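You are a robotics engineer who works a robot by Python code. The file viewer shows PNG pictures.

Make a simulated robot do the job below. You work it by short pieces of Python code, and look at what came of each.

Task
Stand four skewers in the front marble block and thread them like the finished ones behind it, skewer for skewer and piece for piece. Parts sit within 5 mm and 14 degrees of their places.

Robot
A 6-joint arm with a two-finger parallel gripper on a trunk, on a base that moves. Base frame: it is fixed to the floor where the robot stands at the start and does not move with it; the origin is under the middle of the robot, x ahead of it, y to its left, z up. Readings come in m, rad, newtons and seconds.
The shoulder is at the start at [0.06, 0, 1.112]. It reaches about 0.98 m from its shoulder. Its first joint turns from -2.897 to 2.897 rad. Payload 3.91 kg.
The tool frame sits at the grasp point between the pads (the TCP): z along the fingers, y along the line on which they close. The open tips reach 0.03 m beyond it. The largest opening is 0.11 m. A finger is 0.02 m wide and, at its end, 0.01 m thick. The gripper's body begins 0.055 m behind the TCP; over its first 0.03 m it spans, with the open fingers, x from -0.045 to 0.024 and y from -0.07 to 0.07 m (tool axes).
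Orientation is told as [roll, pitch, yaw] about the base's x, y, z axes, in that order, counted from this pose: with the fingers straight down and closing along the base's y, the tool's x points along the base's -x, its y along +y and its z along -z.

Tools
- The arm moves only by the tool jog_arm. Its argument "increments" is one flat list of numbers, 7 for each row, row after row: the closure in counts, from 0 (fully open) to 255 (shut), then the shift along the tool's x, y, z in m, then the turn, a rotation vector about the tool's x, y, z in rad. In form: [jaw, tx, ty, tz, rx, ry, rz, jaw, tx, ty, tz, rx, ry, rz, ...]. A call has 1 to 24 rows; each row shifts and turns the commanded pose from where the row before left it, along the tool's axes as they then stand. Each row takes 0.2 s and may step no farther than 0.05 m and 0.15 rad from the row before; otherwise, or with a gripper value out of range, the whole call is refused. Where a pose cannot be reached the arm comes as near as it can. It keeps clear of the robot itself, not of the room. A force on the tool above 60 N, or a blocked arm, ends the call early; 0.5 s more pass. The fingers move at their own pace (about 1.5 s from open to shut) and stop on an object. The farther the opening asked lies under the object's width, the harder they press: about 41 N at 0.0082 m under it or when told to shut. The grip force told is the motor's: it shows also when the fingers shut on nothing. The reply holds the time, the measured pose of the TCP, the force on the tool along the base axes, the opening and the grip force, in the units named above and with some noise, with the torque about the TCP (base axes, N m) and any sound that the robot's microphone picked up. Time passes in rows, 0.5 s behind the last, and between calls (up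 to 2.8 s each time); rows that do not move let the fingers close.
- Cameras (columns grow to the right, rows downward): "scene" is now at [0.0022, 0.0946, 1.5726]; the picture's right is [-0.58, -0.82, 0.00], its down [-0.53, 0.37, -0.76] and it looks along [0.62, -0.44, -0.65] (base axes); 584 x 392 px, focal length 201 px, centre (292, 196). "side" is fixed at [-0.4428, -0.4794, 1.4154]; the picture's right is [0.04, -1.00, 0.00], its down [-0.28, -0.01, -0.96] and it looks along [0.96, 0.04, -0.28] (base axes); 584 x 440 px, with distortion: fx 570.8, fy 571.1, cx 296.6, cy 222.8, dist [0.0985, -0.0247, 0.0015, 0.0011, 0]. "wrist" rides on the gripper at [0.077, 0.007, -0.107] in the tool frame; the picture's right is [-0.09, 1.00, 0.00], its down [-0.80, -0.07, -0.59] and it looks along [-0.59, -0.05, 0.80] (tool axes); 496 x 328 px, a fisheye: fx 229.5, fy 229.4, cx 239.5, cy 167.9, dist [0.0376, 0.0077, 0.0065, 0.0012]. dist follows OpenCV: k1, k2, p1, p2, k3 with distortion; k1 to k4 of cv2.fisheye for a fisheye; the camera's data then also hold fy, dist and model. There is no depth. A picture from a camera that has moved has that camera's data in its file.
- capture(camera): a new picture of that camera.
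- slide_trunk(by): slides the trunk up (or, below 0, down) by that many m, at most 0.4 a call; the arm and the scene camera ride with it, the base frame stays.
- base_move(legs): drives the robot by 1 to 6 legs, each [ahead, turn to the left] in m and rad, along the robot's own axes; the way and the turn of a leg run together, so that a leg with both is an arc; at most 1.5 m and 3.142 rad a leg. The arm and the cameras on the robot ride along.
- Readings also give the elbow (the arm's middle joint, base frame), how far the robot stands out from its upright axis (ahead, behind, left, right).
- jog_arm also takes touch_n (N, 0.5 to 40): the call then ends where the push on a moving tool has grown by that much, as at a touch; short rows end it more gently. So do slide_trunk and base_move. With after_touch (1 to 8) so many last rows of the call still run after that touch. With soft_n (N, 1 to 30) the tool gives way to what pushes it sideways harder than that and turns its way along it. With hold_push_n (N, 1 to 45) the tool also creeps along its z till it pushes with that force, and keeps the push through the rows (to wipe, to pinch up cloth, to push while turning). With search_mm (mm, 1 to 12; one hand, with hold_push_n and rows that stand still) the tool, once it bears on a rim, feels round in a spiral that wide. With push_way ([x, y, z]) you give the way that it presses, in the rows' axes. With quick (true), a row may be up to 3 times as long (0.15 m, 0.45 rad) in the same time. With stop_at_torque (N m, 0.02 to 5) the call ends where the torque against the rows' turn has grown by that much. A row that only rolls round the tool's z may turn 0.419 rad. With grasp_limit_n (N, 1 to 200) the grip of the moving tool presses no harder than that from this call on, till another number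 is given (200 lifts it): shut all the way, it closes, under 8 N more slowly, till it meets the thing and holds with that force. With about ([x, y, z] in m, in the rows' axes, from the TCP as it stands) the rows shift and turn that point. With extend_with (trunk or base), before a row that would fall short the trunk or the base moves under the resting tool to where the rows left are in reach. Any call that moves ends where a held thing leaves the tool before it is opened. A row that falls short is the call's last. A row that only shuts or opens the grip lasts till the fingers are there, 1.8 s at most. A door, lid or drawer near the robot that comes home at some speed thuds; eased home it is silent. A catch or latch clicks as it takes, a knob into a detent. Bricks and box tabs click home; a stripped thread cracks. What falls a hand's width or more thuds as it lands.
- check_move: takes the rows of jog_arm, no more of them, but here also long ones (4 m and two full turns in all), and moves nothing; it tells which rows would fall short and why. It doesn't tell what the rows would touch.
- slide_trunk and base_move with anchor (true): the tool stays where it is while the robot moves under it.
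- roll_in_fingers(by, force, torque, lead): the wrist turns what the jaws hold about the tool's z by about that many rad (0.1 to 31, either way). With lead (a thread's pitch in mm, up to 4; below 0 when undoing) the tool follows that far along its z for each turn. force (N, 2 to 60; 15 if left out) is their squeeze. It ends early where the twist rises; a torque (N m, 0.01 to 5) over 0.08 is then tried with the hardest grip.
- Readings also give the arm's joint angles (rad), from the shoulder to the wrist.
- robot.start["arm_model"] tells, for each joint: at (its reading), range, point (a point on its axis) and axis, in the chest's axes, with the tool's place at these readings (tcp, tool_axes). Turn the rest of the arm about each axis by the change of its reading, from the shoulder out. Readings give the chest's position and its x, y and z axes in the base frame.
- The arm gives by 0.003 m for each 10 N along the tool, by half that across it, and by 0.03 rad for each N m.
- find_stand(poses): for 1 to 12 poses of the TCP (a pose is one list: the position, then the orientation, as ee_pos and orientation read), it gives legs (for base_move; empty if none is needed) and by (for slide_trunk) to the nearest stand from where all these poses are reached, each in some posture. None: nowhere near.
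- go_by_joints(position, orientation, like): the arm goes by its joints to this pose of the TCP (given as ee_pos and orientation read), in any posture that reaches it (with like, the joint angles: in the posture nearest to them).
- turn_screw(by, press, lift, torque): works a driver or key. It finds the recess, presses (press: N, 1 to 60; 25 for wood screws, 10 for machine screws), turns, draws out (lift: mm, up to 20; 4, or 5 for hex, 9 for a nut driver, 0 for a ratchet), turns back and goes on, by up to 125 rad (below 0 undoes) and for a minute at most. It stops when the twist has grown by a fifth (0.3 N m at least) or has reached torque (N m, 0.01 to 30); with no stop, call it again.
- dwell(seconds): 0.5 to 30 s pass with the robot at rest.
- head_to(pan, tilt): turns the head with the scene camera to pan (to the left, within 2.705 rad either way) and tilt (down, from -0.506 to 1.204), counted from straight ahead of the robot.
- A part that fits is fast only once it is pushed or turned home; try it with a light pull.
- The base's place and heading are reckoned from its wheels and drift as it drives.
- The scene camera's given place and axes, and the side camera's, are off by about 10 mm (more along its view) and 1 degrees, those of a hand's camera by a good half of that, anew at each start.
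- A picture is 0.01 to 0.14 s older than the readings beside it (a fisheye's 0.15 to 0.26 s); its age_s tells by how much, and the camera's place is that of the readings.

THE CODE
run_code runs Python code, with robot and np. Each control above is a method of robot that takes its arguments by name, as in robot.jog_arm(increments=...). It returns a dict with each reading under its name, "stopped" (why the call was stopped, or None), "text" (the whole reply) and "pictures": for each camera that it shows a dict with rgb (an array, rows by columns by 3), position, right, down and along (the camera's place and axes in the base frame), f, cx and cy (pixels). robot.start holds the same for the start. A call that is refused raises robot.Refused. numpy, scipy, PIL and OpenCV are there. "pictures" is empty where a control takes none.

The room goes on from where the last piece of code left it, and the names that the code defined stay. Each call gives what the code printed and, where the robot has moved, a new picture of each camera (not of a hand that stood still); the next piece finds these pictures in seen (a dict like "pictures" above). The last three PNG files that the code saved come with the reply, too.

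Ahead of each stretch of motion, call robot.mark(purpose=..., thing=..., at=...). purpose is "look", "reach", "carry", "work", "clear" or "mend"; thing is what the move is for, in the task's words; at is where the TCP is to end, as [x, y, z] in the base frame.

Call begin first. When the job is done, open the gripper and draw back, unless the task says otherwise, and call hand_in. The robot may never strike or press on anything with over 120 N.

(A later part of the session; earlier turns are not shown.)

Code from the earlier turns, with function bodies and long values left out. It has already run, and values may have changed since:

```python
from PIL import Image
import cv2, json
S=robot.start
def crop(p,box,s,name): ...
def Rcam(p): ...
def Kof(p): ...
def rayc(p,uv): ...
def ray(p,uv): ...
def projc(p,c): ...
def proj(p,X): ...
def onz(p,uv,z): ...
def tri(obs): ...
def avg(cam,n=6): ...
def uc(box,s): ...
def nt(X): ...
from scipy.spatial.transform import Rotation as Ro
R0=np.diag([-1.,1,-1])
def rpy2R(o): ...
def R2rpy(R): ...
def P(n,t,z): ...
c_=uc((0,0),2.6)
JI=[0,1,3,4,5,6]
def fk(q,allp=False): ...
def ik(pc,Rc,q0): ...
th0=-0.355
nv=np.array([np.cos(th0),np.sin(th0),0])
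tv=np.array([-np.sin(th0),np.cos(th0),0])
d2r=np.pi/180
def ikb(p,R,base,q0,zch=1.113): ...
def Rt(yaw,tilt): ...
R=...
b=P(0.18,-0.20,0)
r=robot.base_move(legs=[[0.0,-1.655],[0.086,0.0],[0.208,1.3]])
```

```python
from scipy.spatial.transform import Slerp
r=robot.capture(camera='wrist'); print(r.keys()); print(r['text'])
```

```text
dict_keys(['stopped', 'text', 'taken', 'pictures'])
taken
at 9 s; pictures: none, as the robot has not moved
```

```python
ps=[robot.capture(camera='wrist')['pictures']['wrist'] for _ in range(6)]
for p in ps: print(p['position'],p['right'],p['along'],p['age_s'])
# nominal hand-eye from the start
Rs=rpy2R(S['orientation']); w=S['pictures']['wrist']
print(Rs.T@(w['position']-np.array(S['ee_pos'])), (Rs.T@Rcam(w)).T)
Rs=rpy2R([-0.003, 0.0, -0.387]); w=seen['wrist']
print(Rs.T@(w['position']-np.array([0.5688, -0.1513, 1.2584])), (Rs.T@Rcam(w)).T)
print(w['position'],w['right'],w['along'])
```

```text
[ 0.5004 -0.1146  1.3645] [ 0.4577  0.8891 -0.0021] [ 0.5281 -0.2738 -0.8038] 0.207
[ 0.5004 -0.1146  1.3645] [ 0.4577  0.8891 -0.0021] [ 0.5281 -0.2738 -0.8038] 0.207
[ 0.5004 -0.1146  1.3645] [ 0.4577  0.8891 -0.0021] [ 0.5281 -0.2738 -0.8038] 0.207
[ 0.5004 -0.1146  1.3645] [ 0.4577  0.8891 -0.0021] [ 0.5281 -0.2738 -0.8038] 0.207
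[ 0.5004 -0.1146  1.3645] [ 0.4577  0.8891 -0.0021] [ 0.5281 -0.2738 -0.8038] 0.207
[ 0.5004 -0.1146  1.3645] [ 0.4577  0.8891 -0.0021] [ 0.5281 -0.2738 -0.8038] 0.207
[ 0.0769  0.0084 -0.1071] [[-0.0893  0.996  -0.0005]
 [-0.8016 -0.0722 -0.5935]
 [-0.5912 -0.0526  0.8048]]
[ 0.0772  0.0079 -0.1061] [[-0.0883  0.9961 -0.0009]
 [-0.8008 -0.0715 -0.5946]
 [-0.5924 -0.0518  0.804 ]]
[ 0.5004 -0.1146  1.3645] [ 0.4577  0.8891 -0.0021] [ 0.5281 -0.2738 -0.8038]
at 9 s; pictures: none, as the robot has not moved
```

```python
print(np.abs(ps[0]['rgb'].astype(int)-ps[1]['rgb']).mean())
import pickle,time
HEp=np.array([0.077,0.0077,-0.1068]); 
HER=np.array([[-0.0888,0.996,-0.0007],[-0.8012,-0.0719,-0.594],[-0.5918,-0.0522,0.8044]]).T
u,s_,vt=np.linalg.svd(HER); HER=u@vt
def toolof(p):
    R=Rcam(p)@HER.T; return p['position']-R@HEp,R
class St: pass
st=St(); st.p=np.array([0.5688,-0.1513,1.2584]); st.R=rpy2R([-0.003,0,-0.387]); st.jaw=0; st.log=[]
tp,tR=toolof(seen['wrist']); st.p=(st.p+tp)/2; print(tp,R2rpy(tR))
def jawc(gap): return float(np.clip(255*(1-gap/0.11),0,255))
def plan(wps,v=0.04,w=0.12,jaw=None,p0=None,R0_=None,blend=0.03,ease=True,jaw_at=(0,1)):
    # wps: list of (p,R); returns list of (jaw,p,R) along a corner-blended path
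    ps=[st.p if p0 is None else p0]+[np.array(a[0],float) for a in wps]; Rs=[st.R if R0_ is None else R0_]+[a[1] for a in wps]
    L=[max(np.linalg.norm(ps[i+1]-ps[i])/v,Ro.from_matrix(Rs[i+1]@Rs[i].T).magnitude()/w,1e-6) for i in range(len(wps))]
    s=np.r_[0,np.cumsum(L)]; T=s[-1]
    sl=Slerp(s,Ro.from_matrix(np.array(Rs))); PA=np.array(ps)
    n=int(np.ceil(T+(1.0 if ease and T>1 else 0)))
    if ease and n>2:
        wt=np.ones(n); wt[0]=wt[-1]=0.5
    else: wt=np.ones(n)
    ss=np.minimum(np.cumsum(wt)/wt.sum()*T,T)
    out=[]; j1=st.jaw if jaw is None else jaw
    for k,x in enumerate(ss):
        p=np.array([np.interp(x,s,PA[:,i]) for i in range(3)])
        f=np.clip(((k+1)/n-jaw_at[0])/max(jaw_at[1]-jaw_at[0],1e-6),0,1)
        out.append((st.jaw+(j1-st.jaw)*f,p,sl(x).as_matrix()))
    return out
def rows_of(path,p=None,R=None):
    p=st.p if p is None else p; R=st.R if R is None else R; rows=[]
    for j,p1,R1 in path:
        rows+= [float(round(j))]+list(R.T@(p1-p))+list(Ro.from_matrix(R.T@R1).as_rotvec()); p,R=p1,R1
    return [float(x) for x in rows]
def show(r):
    pm=np.array(r['ee_pos']); Rm=rpy2R(r['orientation'])
    print('t',r['clock'],'ntz',nt(pm)[0],'err mm',np.round(nt(pm-st.p)[0]*1e3,1),'rot',np.round(nt(Ro.from_matrix(Rm@st.R.T).as_rotvec())[0],3),'F',r['wrist_force'],'gap',r['finger_gap'],r['grasp_force'],'stop',r['stopped'])
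    print('   q',r['joint angles'],'chest z',r['chest position'][2],[ (k,r[k]) for k in r if 'sound' in k or 'heard' in k])
def run(path,**kw):
    for i in range(0,len(path),24):
        seg=path[i:i+24]
        r=robot.jog_arm(increments=rows_of(seg),**kw)
        st.jaw,st.p,st.R=seg[-1]; st.r=r
        st.log.append((st.p.copy(),st.R.copy(),{k:v for k,v in r.items() if k!='pictures'}))
        show(r)
        if r['stopped']:
            print(r['text']); st.p=np.array(r['ee_pos']); st.R=rpy2R(r['orientation']); break
    return r
def chk(path):
    r=robot.check_move(increments=rows_of(path[:24])); print(r['text'])
V={}
def snap(name,n=4):
    p=avg('wrist',n); p['cmd']=(st.p.copy(),st.R.copy()); V[name]=p; return p
snap('v0')
pa=plan([(P(0.74,-0.30,1.27),Rt(55,30))],jaw=jawc(0.06))
print(len(pa)); chk(pa)
```

```text
18.831151242460006
[ 0.5688 -0.1511  1.2578] [-0.0029 -0.0007 -0.3865]
11
every row is in reach
at 9 s; pictures: scene, wrist, side
```

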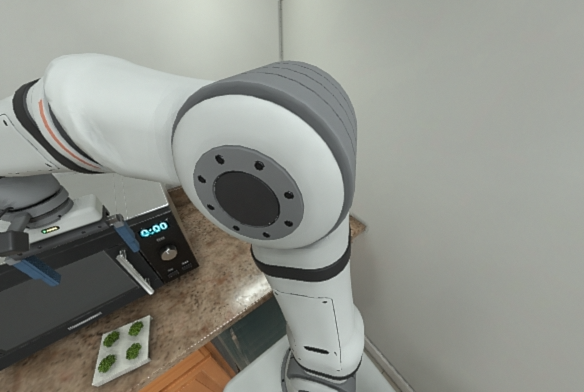

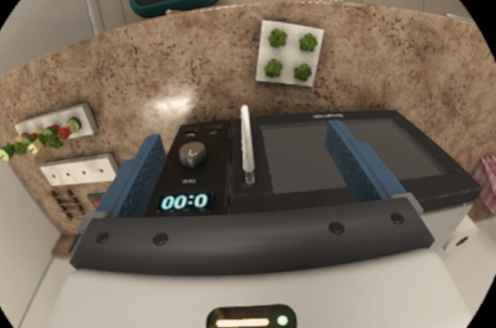

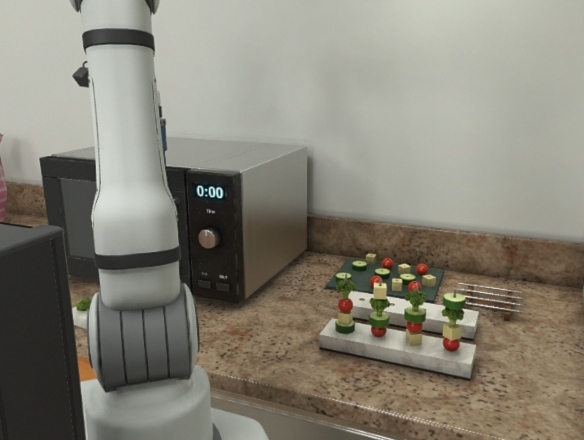

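```python
robot.mark(purpose='reach',thing='skewer',at=list(P(0.87,-0.50,0.95)))
pa=plan([(P(0.74,-0.32,1.27),Rt(55,28))])
run(pa); snap('v1')
r=robot.slide_trunk(by=-0.12); st.p=st.p+np.array([0,0,-0.12]); show(r); snap('v2')
crop(V['v1'],(0,0,496,240),2.6,'a.png'); crop(V['v2'],(0,0,496,240),2.6,'b.png')
```

```text
t 11.8 ntz [ 0.7401 -0.3207  1.2698] err mm [ 0.1 -0.7 -0.2] rot [ 0.001  0.002 -0.002] F [0.7, -0.8, 0.2] gap 0.1099 0.0 stop None
   q [0.023, 0.387, 0.0, 1.33, -0.41, 1.691, -1.005] chest z 1.1122 []
t 13.8 ntz [ 0.7392 -0.3187  1.1503] err mm [-0.8  1.3  0.3] rot [ 0.    -0.001 -0.003] F [0.1, 0.2, 0.9] gap 0.1099 0.1 stop None
   q [0.021, 0.386, 0.0, 1.332, -0.41, 1.689, -1.002] chest z 0.9923 []
at 14 s; pictures: scene, wrist, side, a.png, b.png
```

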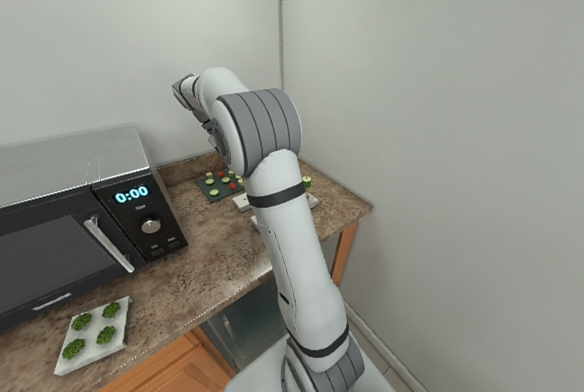

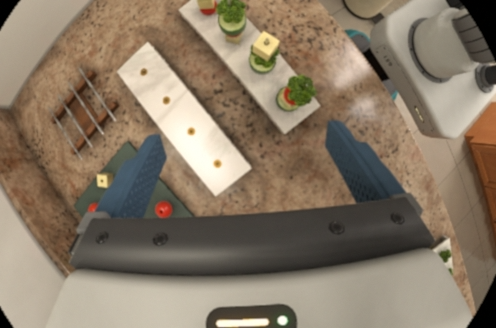

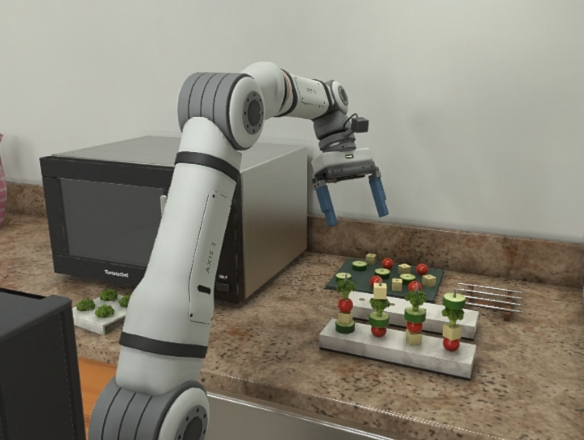

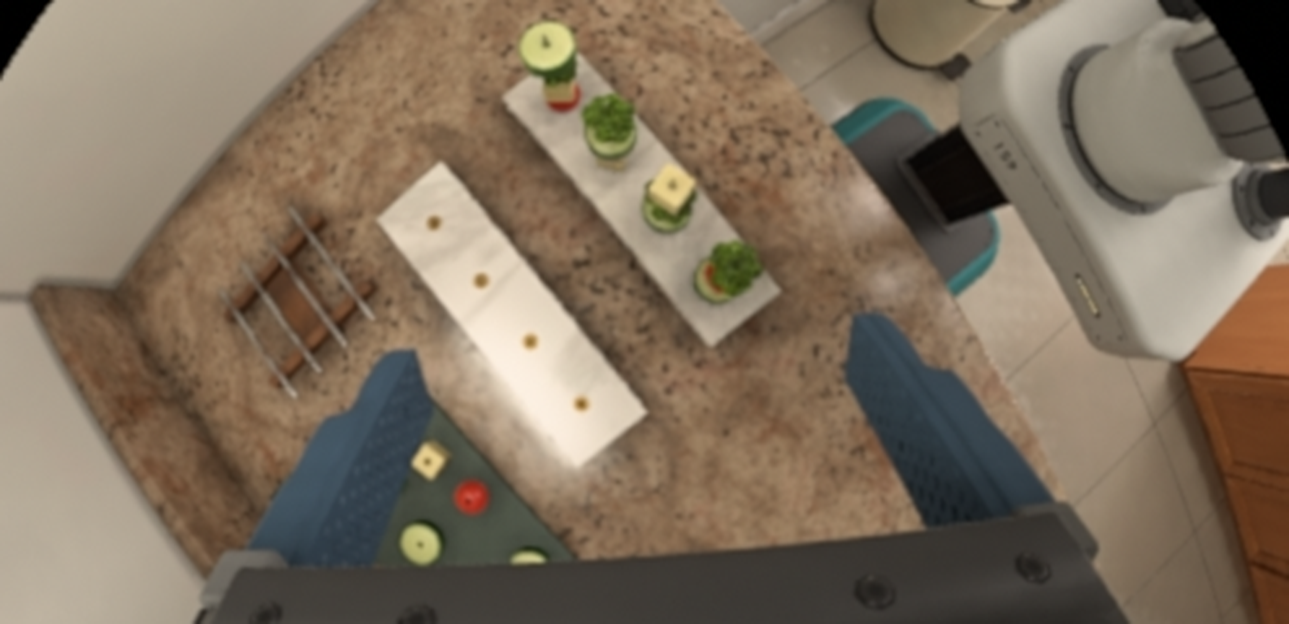

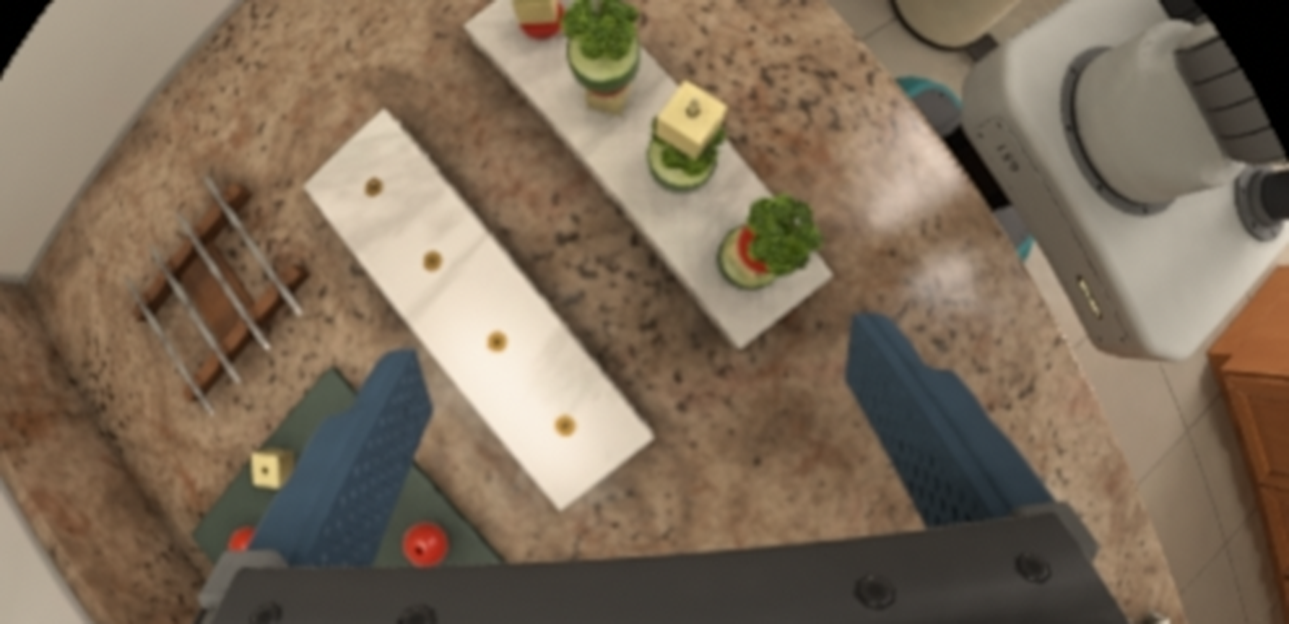

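```python
from PIL import ImageDraw
def ortho(p,n0,n1,t0,t1,z,res=0.0005):
    # rows: n decreasing downward; cols: t decreasing to the right
    ns=np.arange(n1,n0,-res); ts=np.arange(t1,t0,-res)
    T,N=np.meshgrid(ts,ns); X=N[...,None]*nv+T[...,None]*tv+np.array([0,0,z])
    uv=proj(p,X.reshape(-1,3)).reshape(len(ns),len(ts),2).astype(np.float32)
    return cv2.remap(p['rgb'],uv[...,0],uv[...,1],cv2.INTER_CUBIC),uv
def gridimg(im,n1,t1,res,step=0.02):
    I=Image.fromarray(im); d=ImageDraw.Draw(I,'RGBA'); H,W=im.shape[:2]
    for n in np.arange(np.floor(n1/step)*step,n1-H*res,-step):
        y=(n1-n)/res; d.line([(0,y),(W,y)],fill=(0,255,255,60)); d.text((2,y),'%.3f'%n,fill=(255,255,0,255))
    for t in np.arange(np.floor(t1/step)*step,t1-W*res,-step):
        x=(t1-t)/res; d.line([(x,0),(x,H)],fill=(0,255,255,60)); d.text((x+1,2),'%.3f'%t,fill=(255,255,0,255))
    return I
def blob(p,uv,rad,fn):
    im=p['rgb'].astype(float); c=np.array(uv,float)
    yy,xx=np.mgrid[:im.shape[0],:im.shape[1]]; f=fn(im)
    for _ in range(5):
        d=np.hypot(xx-c[0],yy-c[1]); ring=(d>rad)&(d<rad+2); m=d<=rad
        w=np.clip(f-np.median(f[ring]),0,None)*m; w=np.clip(w-0.15*w.max(),0,None)
        c=np.array([(w*xx).sum(),(w*yy).sum()])/w.sum()
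    return c
nb=lambda im:-im[...,2]
H={'v1':[c_(582,404),c_(531,341),c_(481,280),c_(434,222)],'v2':[c_(565,425),c_(497,342),c_(432,261),c_(374,187)],'v0':[(101,170),(83,173),(68,176),(55,179)]}
crop(V['v0'],(0,90,130,230),8,'c.png')
for k in ('v1','v2'): H[k]=[blob(V[k],u,6,nb) for u in H[k]]
H['v0']=[blob(V['v0'],u,4,nb) for u in H['v0']]
print(H)
for i in range(4):
    X,e=tri([(V[k],H[k][i]) for k in H]); print(nt(X)[0],e)
for k,f in (('v1','a.png'),('v2','b.png')):
    gridimg(ortho(V[k],0.56,1.1,-0.68,-0.2,0.94)[0],1.1,-0.2,0.0005).save(f)
```

```text
{'v1': [array([223.3434, 154.815 ]), array([203.6792, 130.8791]), array([184.6733, 107.4965]), array([166.5969,  85.3102])], 'v2': [array([217.0736, 163.2431]), array([190.8216, 130.9554]), array([165.9241,  99.9613]), array([143.3609,  71.6242])], 'v0': [array([100.9416, 170.3294]), array([ 83.4607, 172.2758]), array([ 67.5757, 173.9655]), array([ 53.1984, 175.5693])]}
[ 0.7885 -0.3285  0.9421] [array([ 1.5, -0.7]), array([-0.9, -1.6]), array([1.1, 1.2])]
[ 0.7881 -0.3916  0.9413] [array([ 1.4, -0.8]), array([-0.9, -1.5]), array([1.1, 1. ])]
[ 0.7874 -0.4551  0.9407] [array([ 1.3, -0.9]), array([-0.8, -1.4]), array([1.2, 0.9])]
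[ 0.7868 -0.5189  0.9404] [array([ 1.2, -1.1]), array([-0.7, -1.4]), array([1.3, 0.9])]
at 14 s; pictures: c.png, a.png, b.png
```

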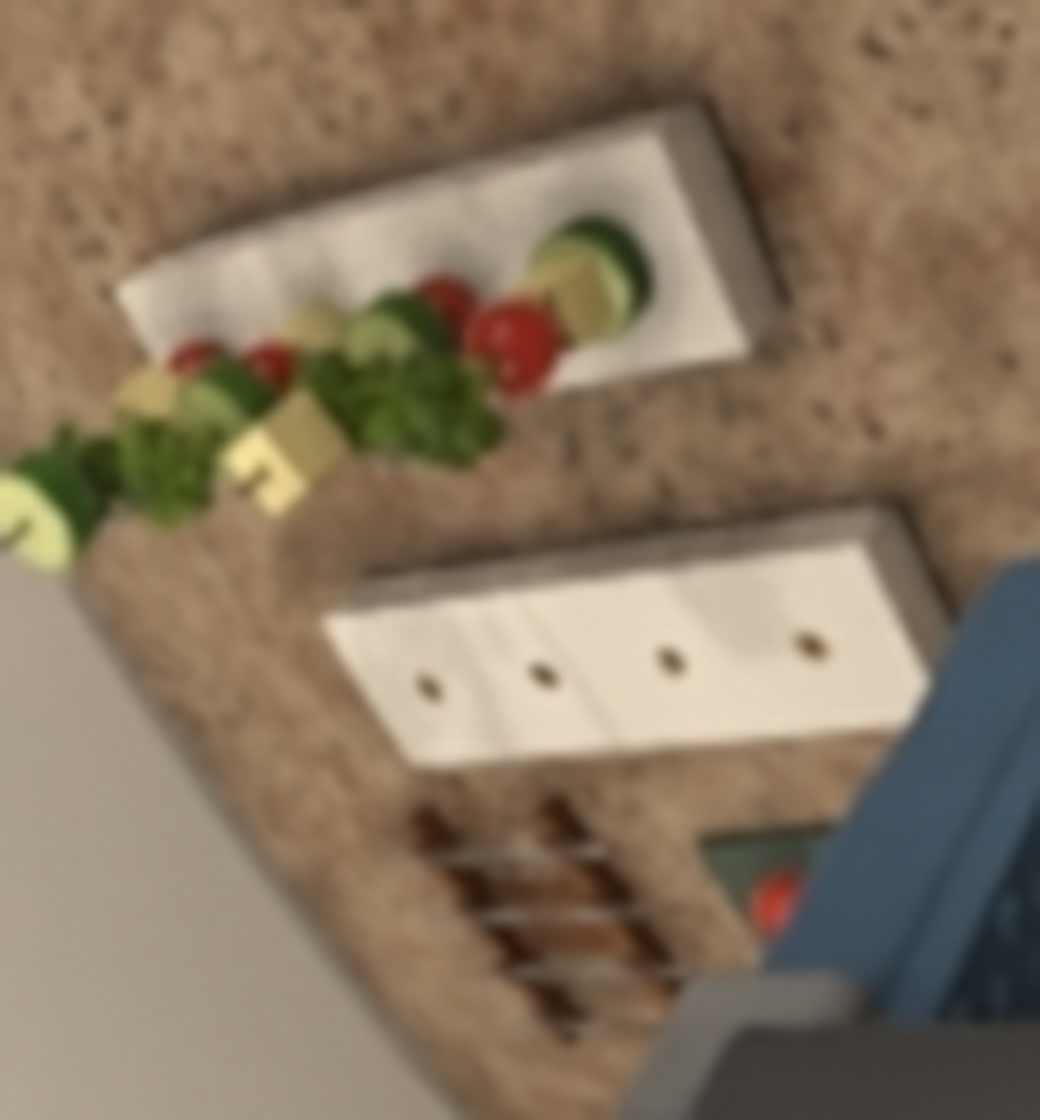

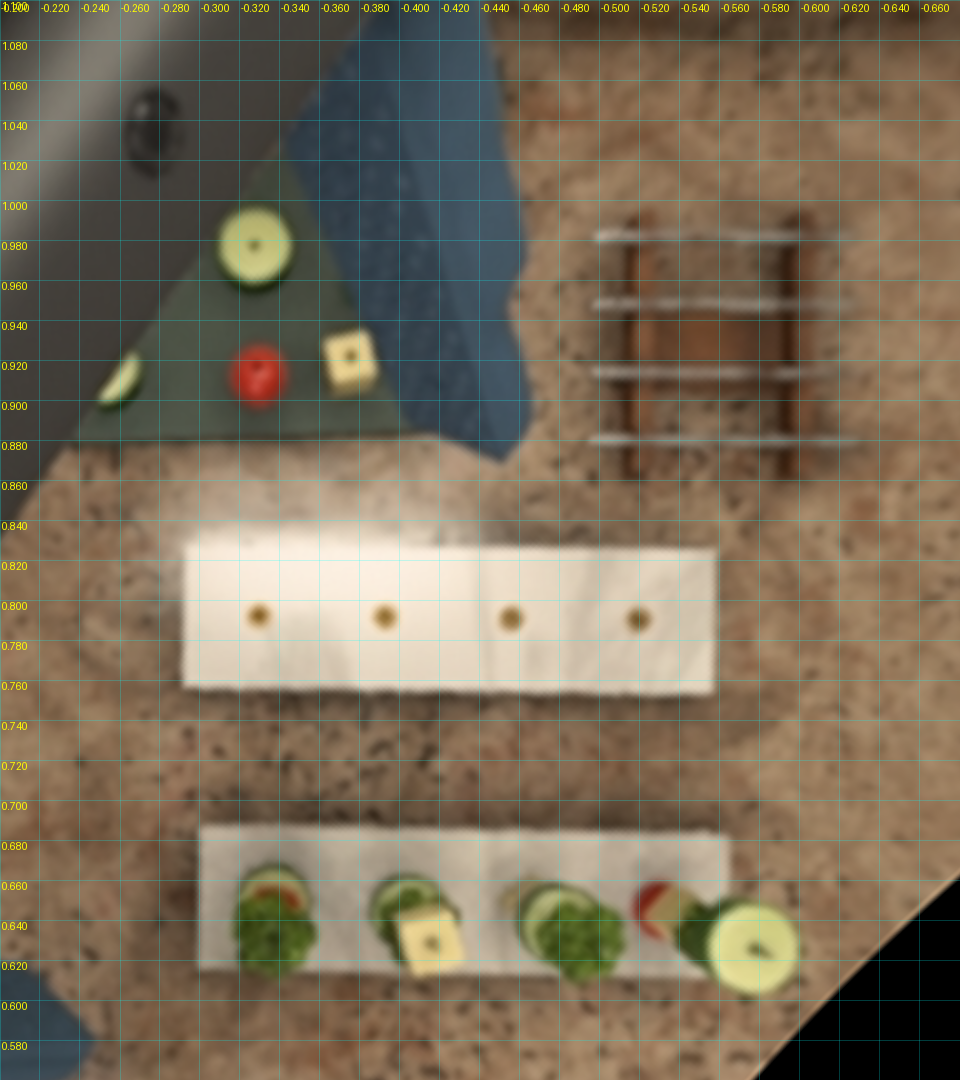

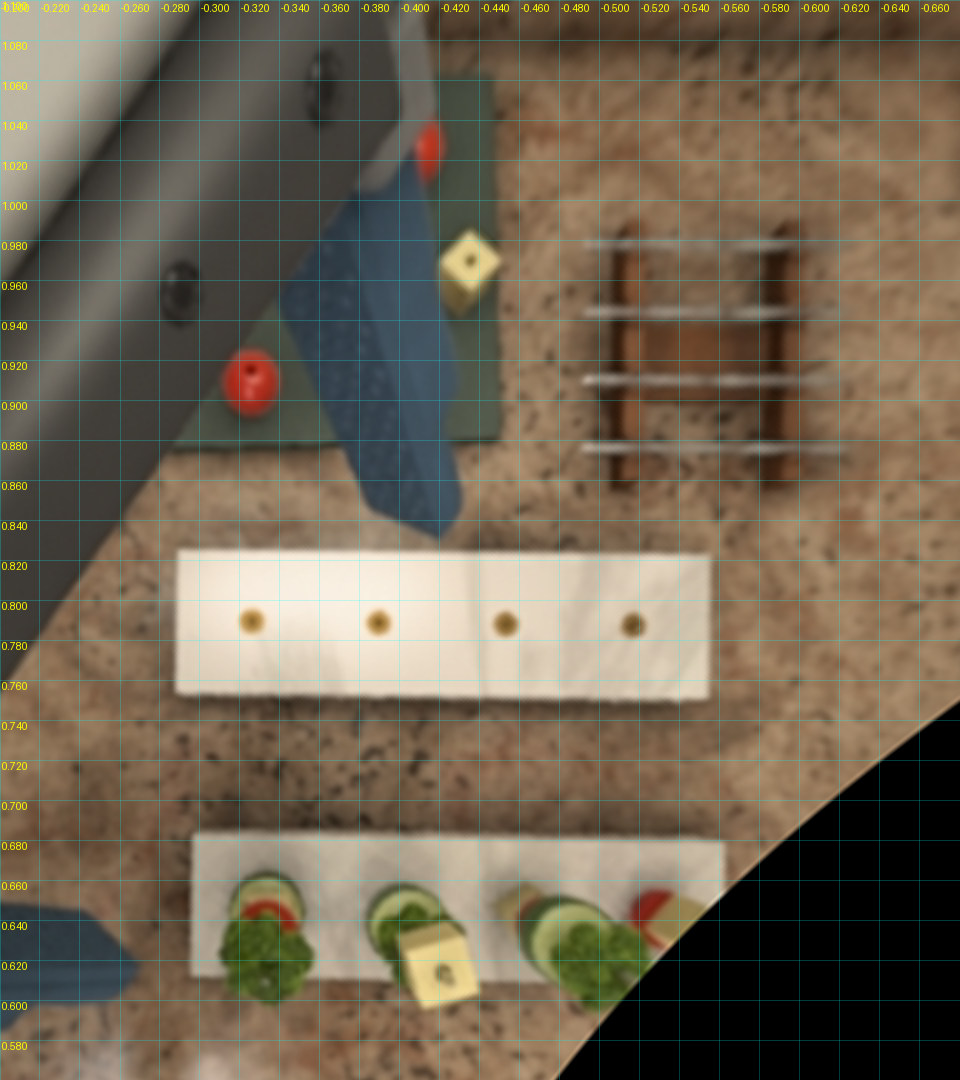

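```python
Rg=Rt(90,45)
G=P(0.876,-0.538,0.935)
hov=G-Rg[:,2]*(0.022+0.10)
print(nt(hov))
robot.mark(purpose='reach',thing='skewer',at=list(G-Rg[:,2]*0.022))
pa=plan([(hov,Rg)],jaw=jawc(0.024),v=0.03,w=0.1)
run(pa); snap('v3')
crop(V['v3'],(60,0,420,230),3.5,'a.png')
gridimg(ortho(V['v3'],0.74,1.02,-0.66,-0.42,0.935,0.00025)[0],1.02,-0.42,0.00025).save('b.png')
```

```text
[[ 0.876  -0.4517  1.0213]]
t 16.1 ntz [ 0.8759 -0.452   1.0213] err mm [-0.1 -0.3  0. ] rot [ 0.001  0.004 -0.005] F [-0.5, 0.2, 0.1] gap 0.0241 0.2 stop None
   q [0.117, 0.705, 0.0, 1.251, -0.846, 1.206, -1.389] chest z 0.9923 []
at 16 s; pictures: scene, wrist, side, a.png, b.png
```

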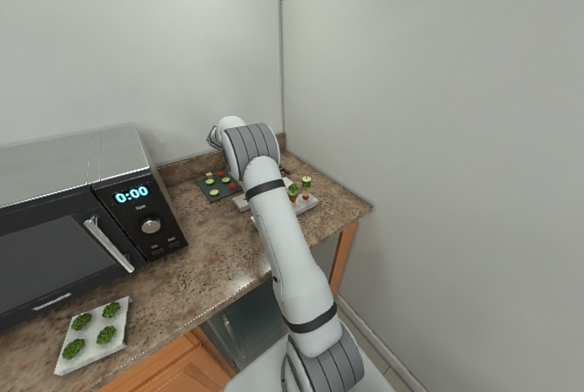

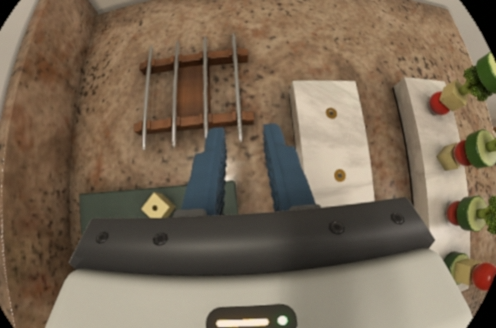

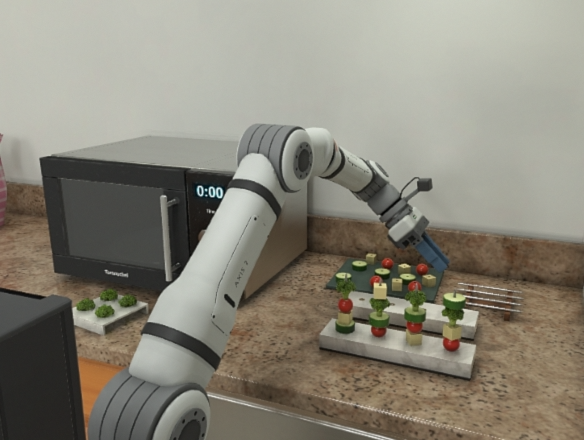

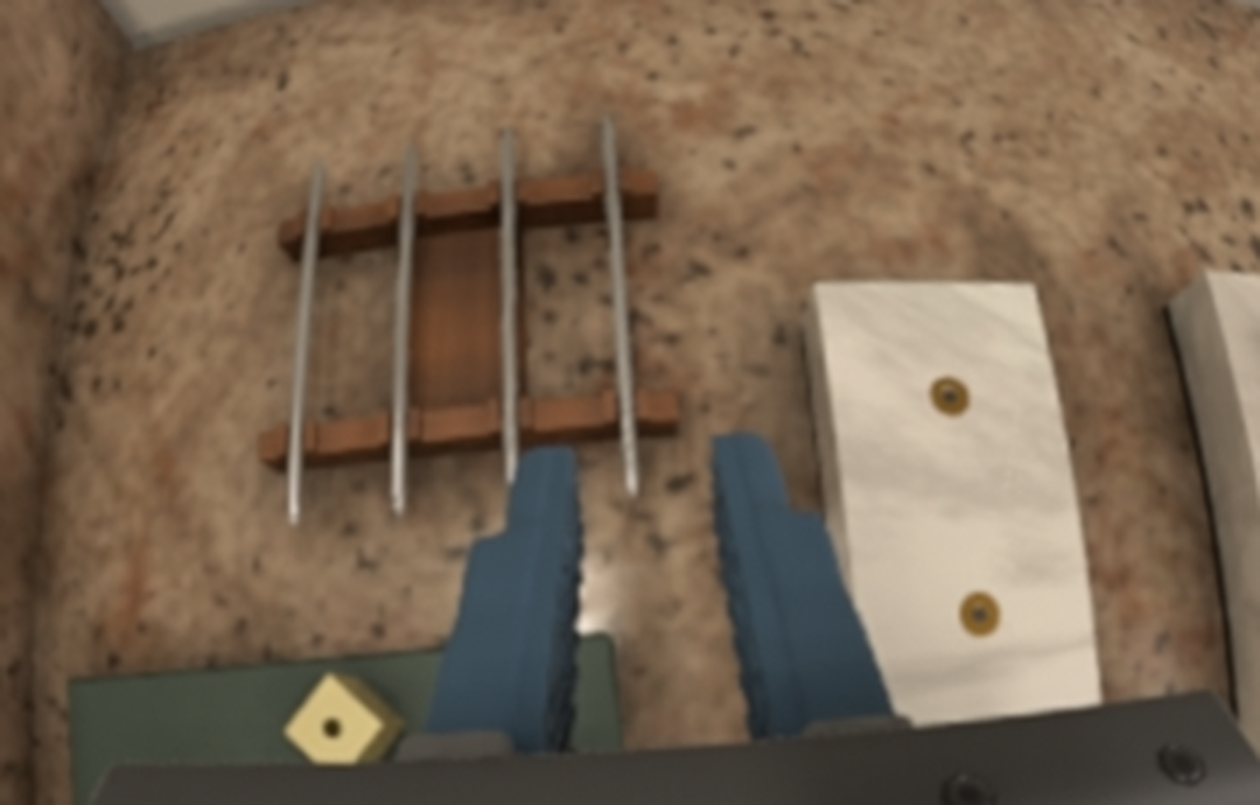

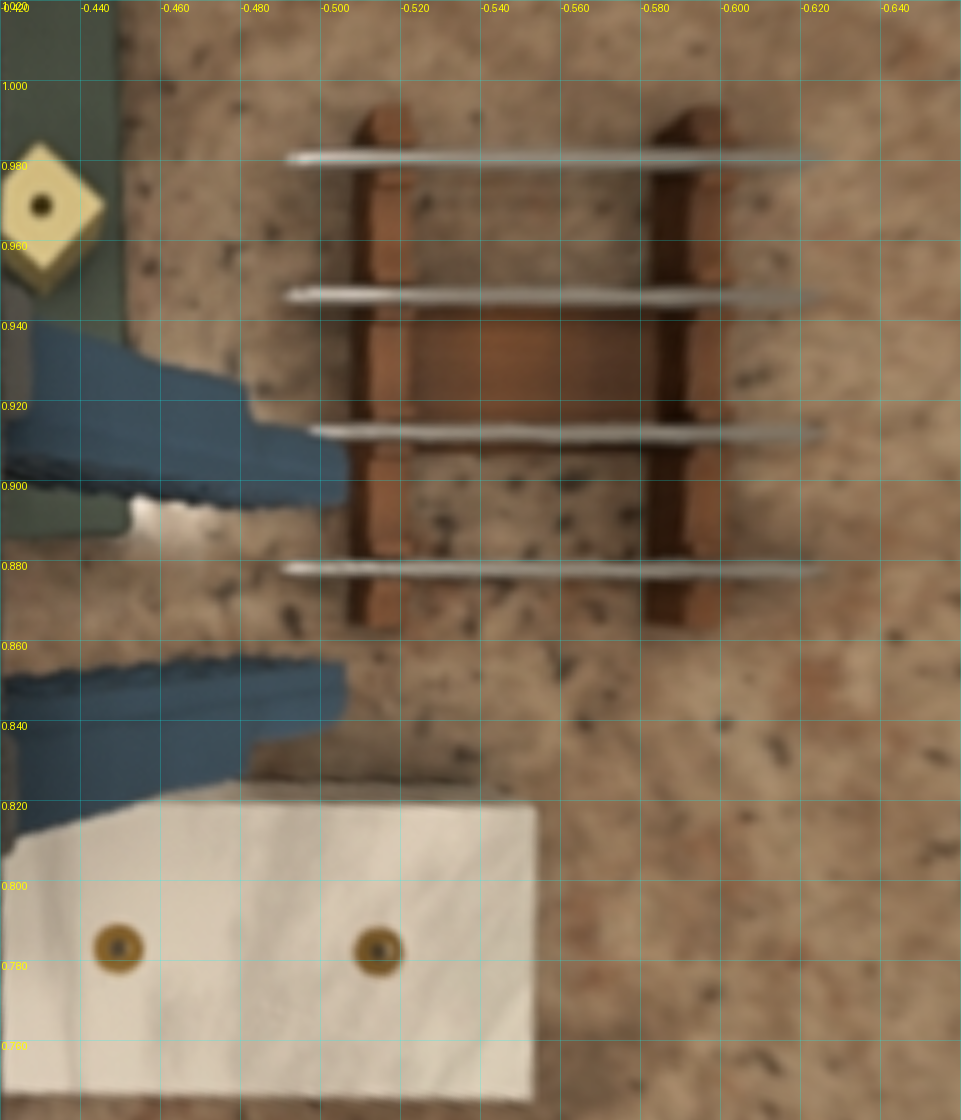

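```python
snap('v3',24)
im=V['v3']['rgb']
def sharp(im,s=1.0,a=1.5):
    f=im.astype(np.float32); return np.clip(f+a*(f-cv2.GaussianBlur(f,(0,0),s)),0,255).astype(np.uint8)
o,_=ortho({**V['v3'],'rgb':sharp(im)},0.865,0.995,-0.64,-0.48,0.935,0.000125)
f=o.astype(float); g=(f[...,2]/(f[...,0]+1))
Image.fromarray(o).save('a.png')
Image.fromarray(np.clip((g-0.45)/0.55*255,0,255).astype(np.uint8)).save('b.png')
side1=avg('side',24)
A=Image.new('RGB',(1400,700))
for i,(u,v) in enumerate([(346,278),(380,282),(416,286),(454,294)]):
    A.paste(Image.fromarray(sharp(side1['rgb'],0.8,0.8)).crop((u-7,v-10,u+7,v+10)).resize((350,500),Image.BICUBIC),(350*i,0))
A.save('c.png')
```

```text
at 16 s; pictures: a.png, b.png, c.png
```

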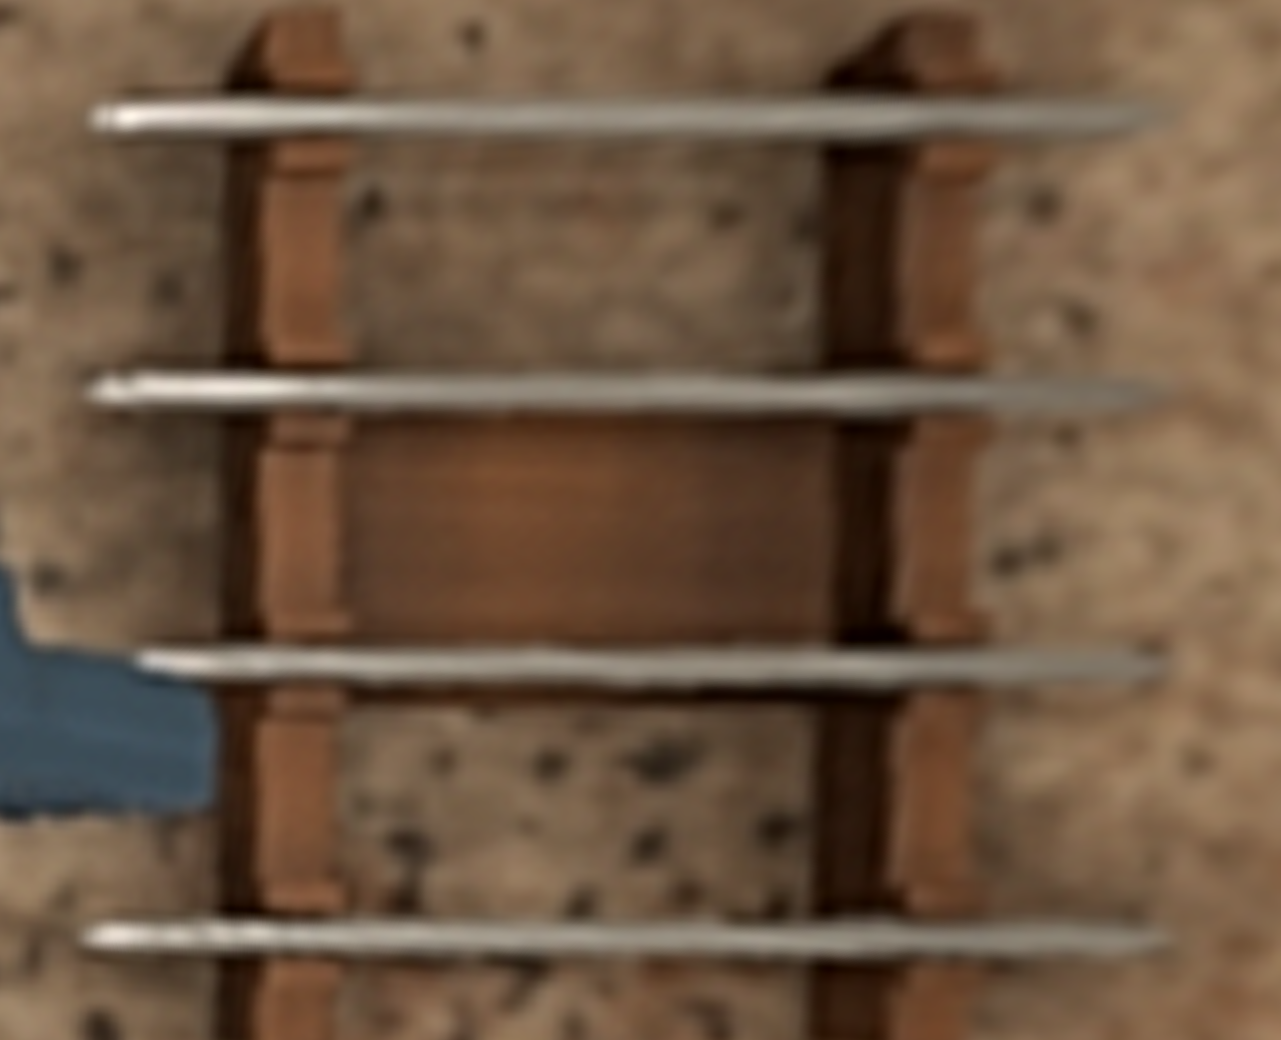

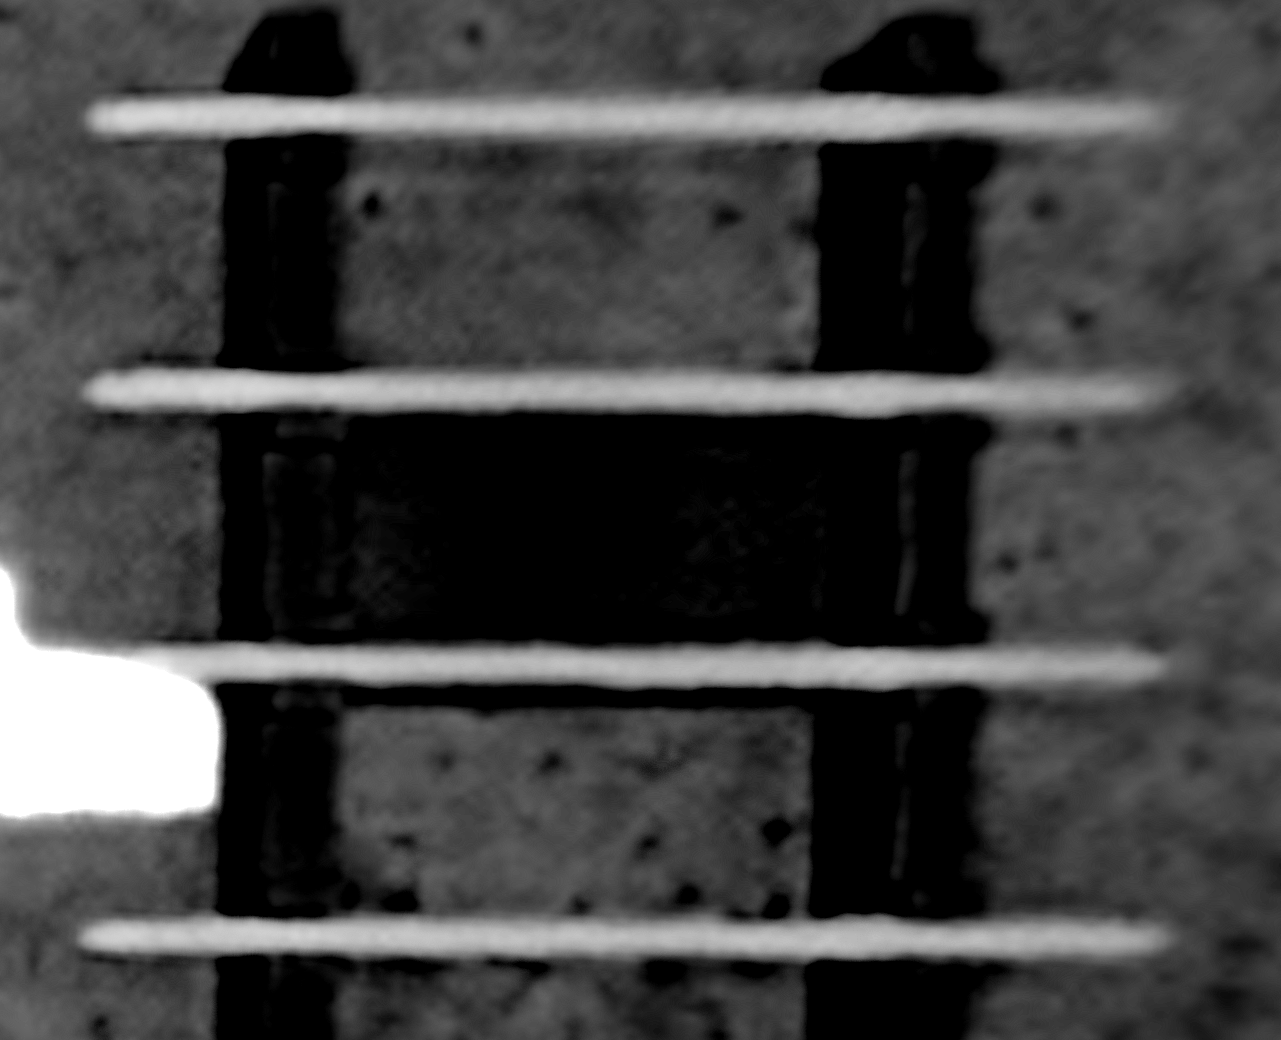

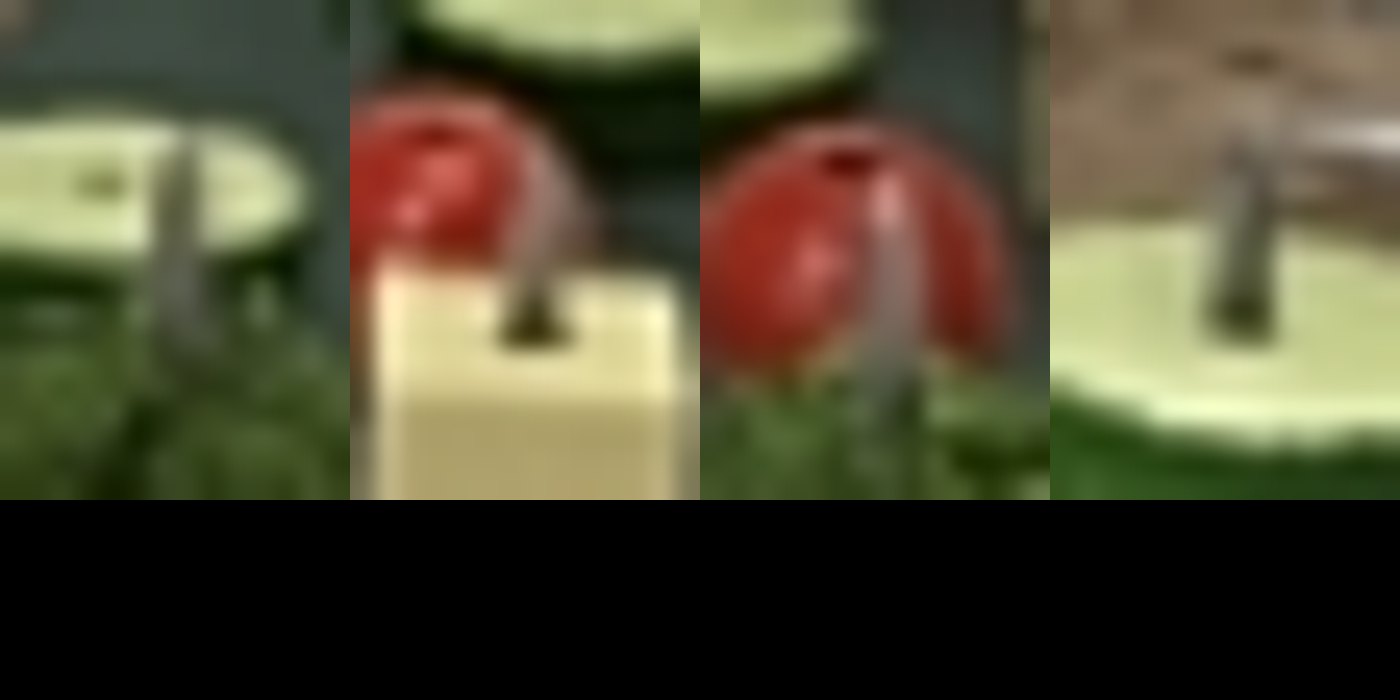

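```python
import matplotlib; matplotlib.use('Agg'); import matplotlib.pyplot as plt
res=0.00025
o,_=ortho(V['v3'],0.865,0.995,-0.645,-0.475,0.935,res); f=o.astype(float)
ts=-0.475-res*np.arange(f.shape[1])
fig,ax=plt.subplots(1,2,figsize=(14,6))
for n0 in (0.8779,0.9119,0.946,0.9803):
    r0=int(round((0.995-n0)/res)); band=f[r0-24:r0+25]
    k=f[r0,300:400,0].mean()/f[r0,300:400,2].mean()
    c=band[...,0]-k*band[...,2]; bg=np.r_[c[:6],c[-6:]].mean(0)
    w=((bg-c[6:-6])/bg).sum(0)*res*1e3
    print(n0,k)
    ax[0].plot(ts*1e3,w,label=str(n0)); ax[1].plot(ts*1e3,w)
ax[0].set_xlim(-482,-508); ax[1].set_xlim(-634,-603); ax[0].legend()
for a in ax: a.set_ylim(-1,6); a.grid()
plt.savefig('a.png')
```

```text
Traceback (most recent call last):
  File "code18", line 2, in <module>
    import matplotlib; matplotlib.use('Agg'); import matplotlib.pyplot as plt
    ^^^^^^^^^^^^^^^^^
ModuleNotFoundError: No module named 'matplotlib'
at 16 s; pictures: none, as the robot has not moved
```

```python
res=0.00025
o,_=ortho(V['v3'],0.865,0.995,-0.645,-0.475,0.935,res); f=o.astype(float)
ts=-0.475-res*np.arange(f.shape[1])
W=[]
for n0 in (0.8779,0.9119,0.946,0.9803):
    r0=int(round((0.995-n0)/res)); band=f[r0-24:r0+25]
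    k=f[r0,300:400,0].mean()/f[r0,300:400,2].mean()
    c=band[...,0]-k*band[...,2]; bg=np.r_[c[:6],c[-6:]].mean(0)
    W.append(((bg-c[6:-6])/bg).sum(0)*res*1e3)
W=np.array(W)
for i in list(range(48,124,4))+list(range(520,632,4)): print('%.1f'%(ts[i]*1e3),np.round(W[:,i],1))
print(W[:,250:380].mean(1))
crop(sharp(V['v3']['rgb']),(130,25,260,160),9,'a.png')
```

```text
-487.0 [  1.  -13.7   0.2  -0.1]
-488.0 [  0.8 -11.4   0.4  -0.2]
-489.0 [  1.2 -12.    0.7   0.1]
-490.0 [  2.1 -12.    1.2   0.6]
-491.0 [ 2.9 -9.6  2.2  1.6]
-492.0 [ 3.9 -9.2  3.3  3.3]
-493.0 [ 4.6 -8.4  4.5  4.4]
-494.0 [ 5.1 -8.7  5.1  4.9]
-495.0 [ 5.3 -8.8  5.4  5.6]
-496.0 [ 5.5 -7.6  5.7  6. ]
-497.0 [ 5.4 -7.5  6.2  6.2]
-498.0 [ 5.3 -6.3  6.6  6.2]
-499.0 [ 5.  -6.1  6.8  6.2]
-500.0 [ 4.9 -5.9  6.8  6.3]
-501.0 [ 5.  -3.9  6.8  6.5]
-502.0 [ 5.1 -2.   6.6  6.4]
-503.0 [ 5.  -0.9  6.6  6.4]
-504.0 [4.9 1.3 6.8 6.5]
-505.0 [5.  3.2 7.2 6.4]
-605.0 [4.3 4.5 4.4 4.4]
-606.0 [4.3 4.3 4.2 4.5]
-607.0 [4.4 4.4 4.1 4.4]
-608.0 [4.3 4.3 4.  4.4]
-609.0 [4.3 4.2 4.  4.3]
-610.0 [4.2 4.1 3.8 4.2]
-611.0 [4.2 4.  3.8 4.2]
-612.0 [4.2 3.9 3.7 4.2]
-613.0 [4.2 3.9 3.6 4.3]
-614.0 [4.1 3.8 3.5 4.3]
-615.0 [4.1 3.8 3.6 4.3]
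-616.0 [4.1 3.9 3.5 4.2]
-617.0 [4.2 3.8 3.6 4.2]
-618.0 [4.1 3.9 3.6 4. ]
-619.0 [4.1 4.  3.6 3.9]
-620.0 [3.8 4.  3.5 3.7]
-621.0 [3.5 3.9 3.3 3.6]
-622.0 [3.4 3.6 3.  3.4]
-623.0 [3.  3.2 2.6 3.1]
-624.0 [2.6 2.9 2.2 2.7]
-625.0 [2.2 2.3 1.7 2.3]
-626.0 [1.7 1.7 1.3 1.8]
-627.0 [1.2 1.2 0.8 1.2]
-628.0 [0.7 0.7 0.4 0.8]
-629.0 [0.5 0.4 0.  0.6]
-630.0 [ 0.4  0.1 -0.   0.4]
-631.0 [ 0.3 -0.1 -0.   0.3]
-632.0 [ 0.2 -0.2 -0.1  0.3]
[4.7123 4.5579 4.7592 5.0282]
at 16 s; pictures: a.png
```

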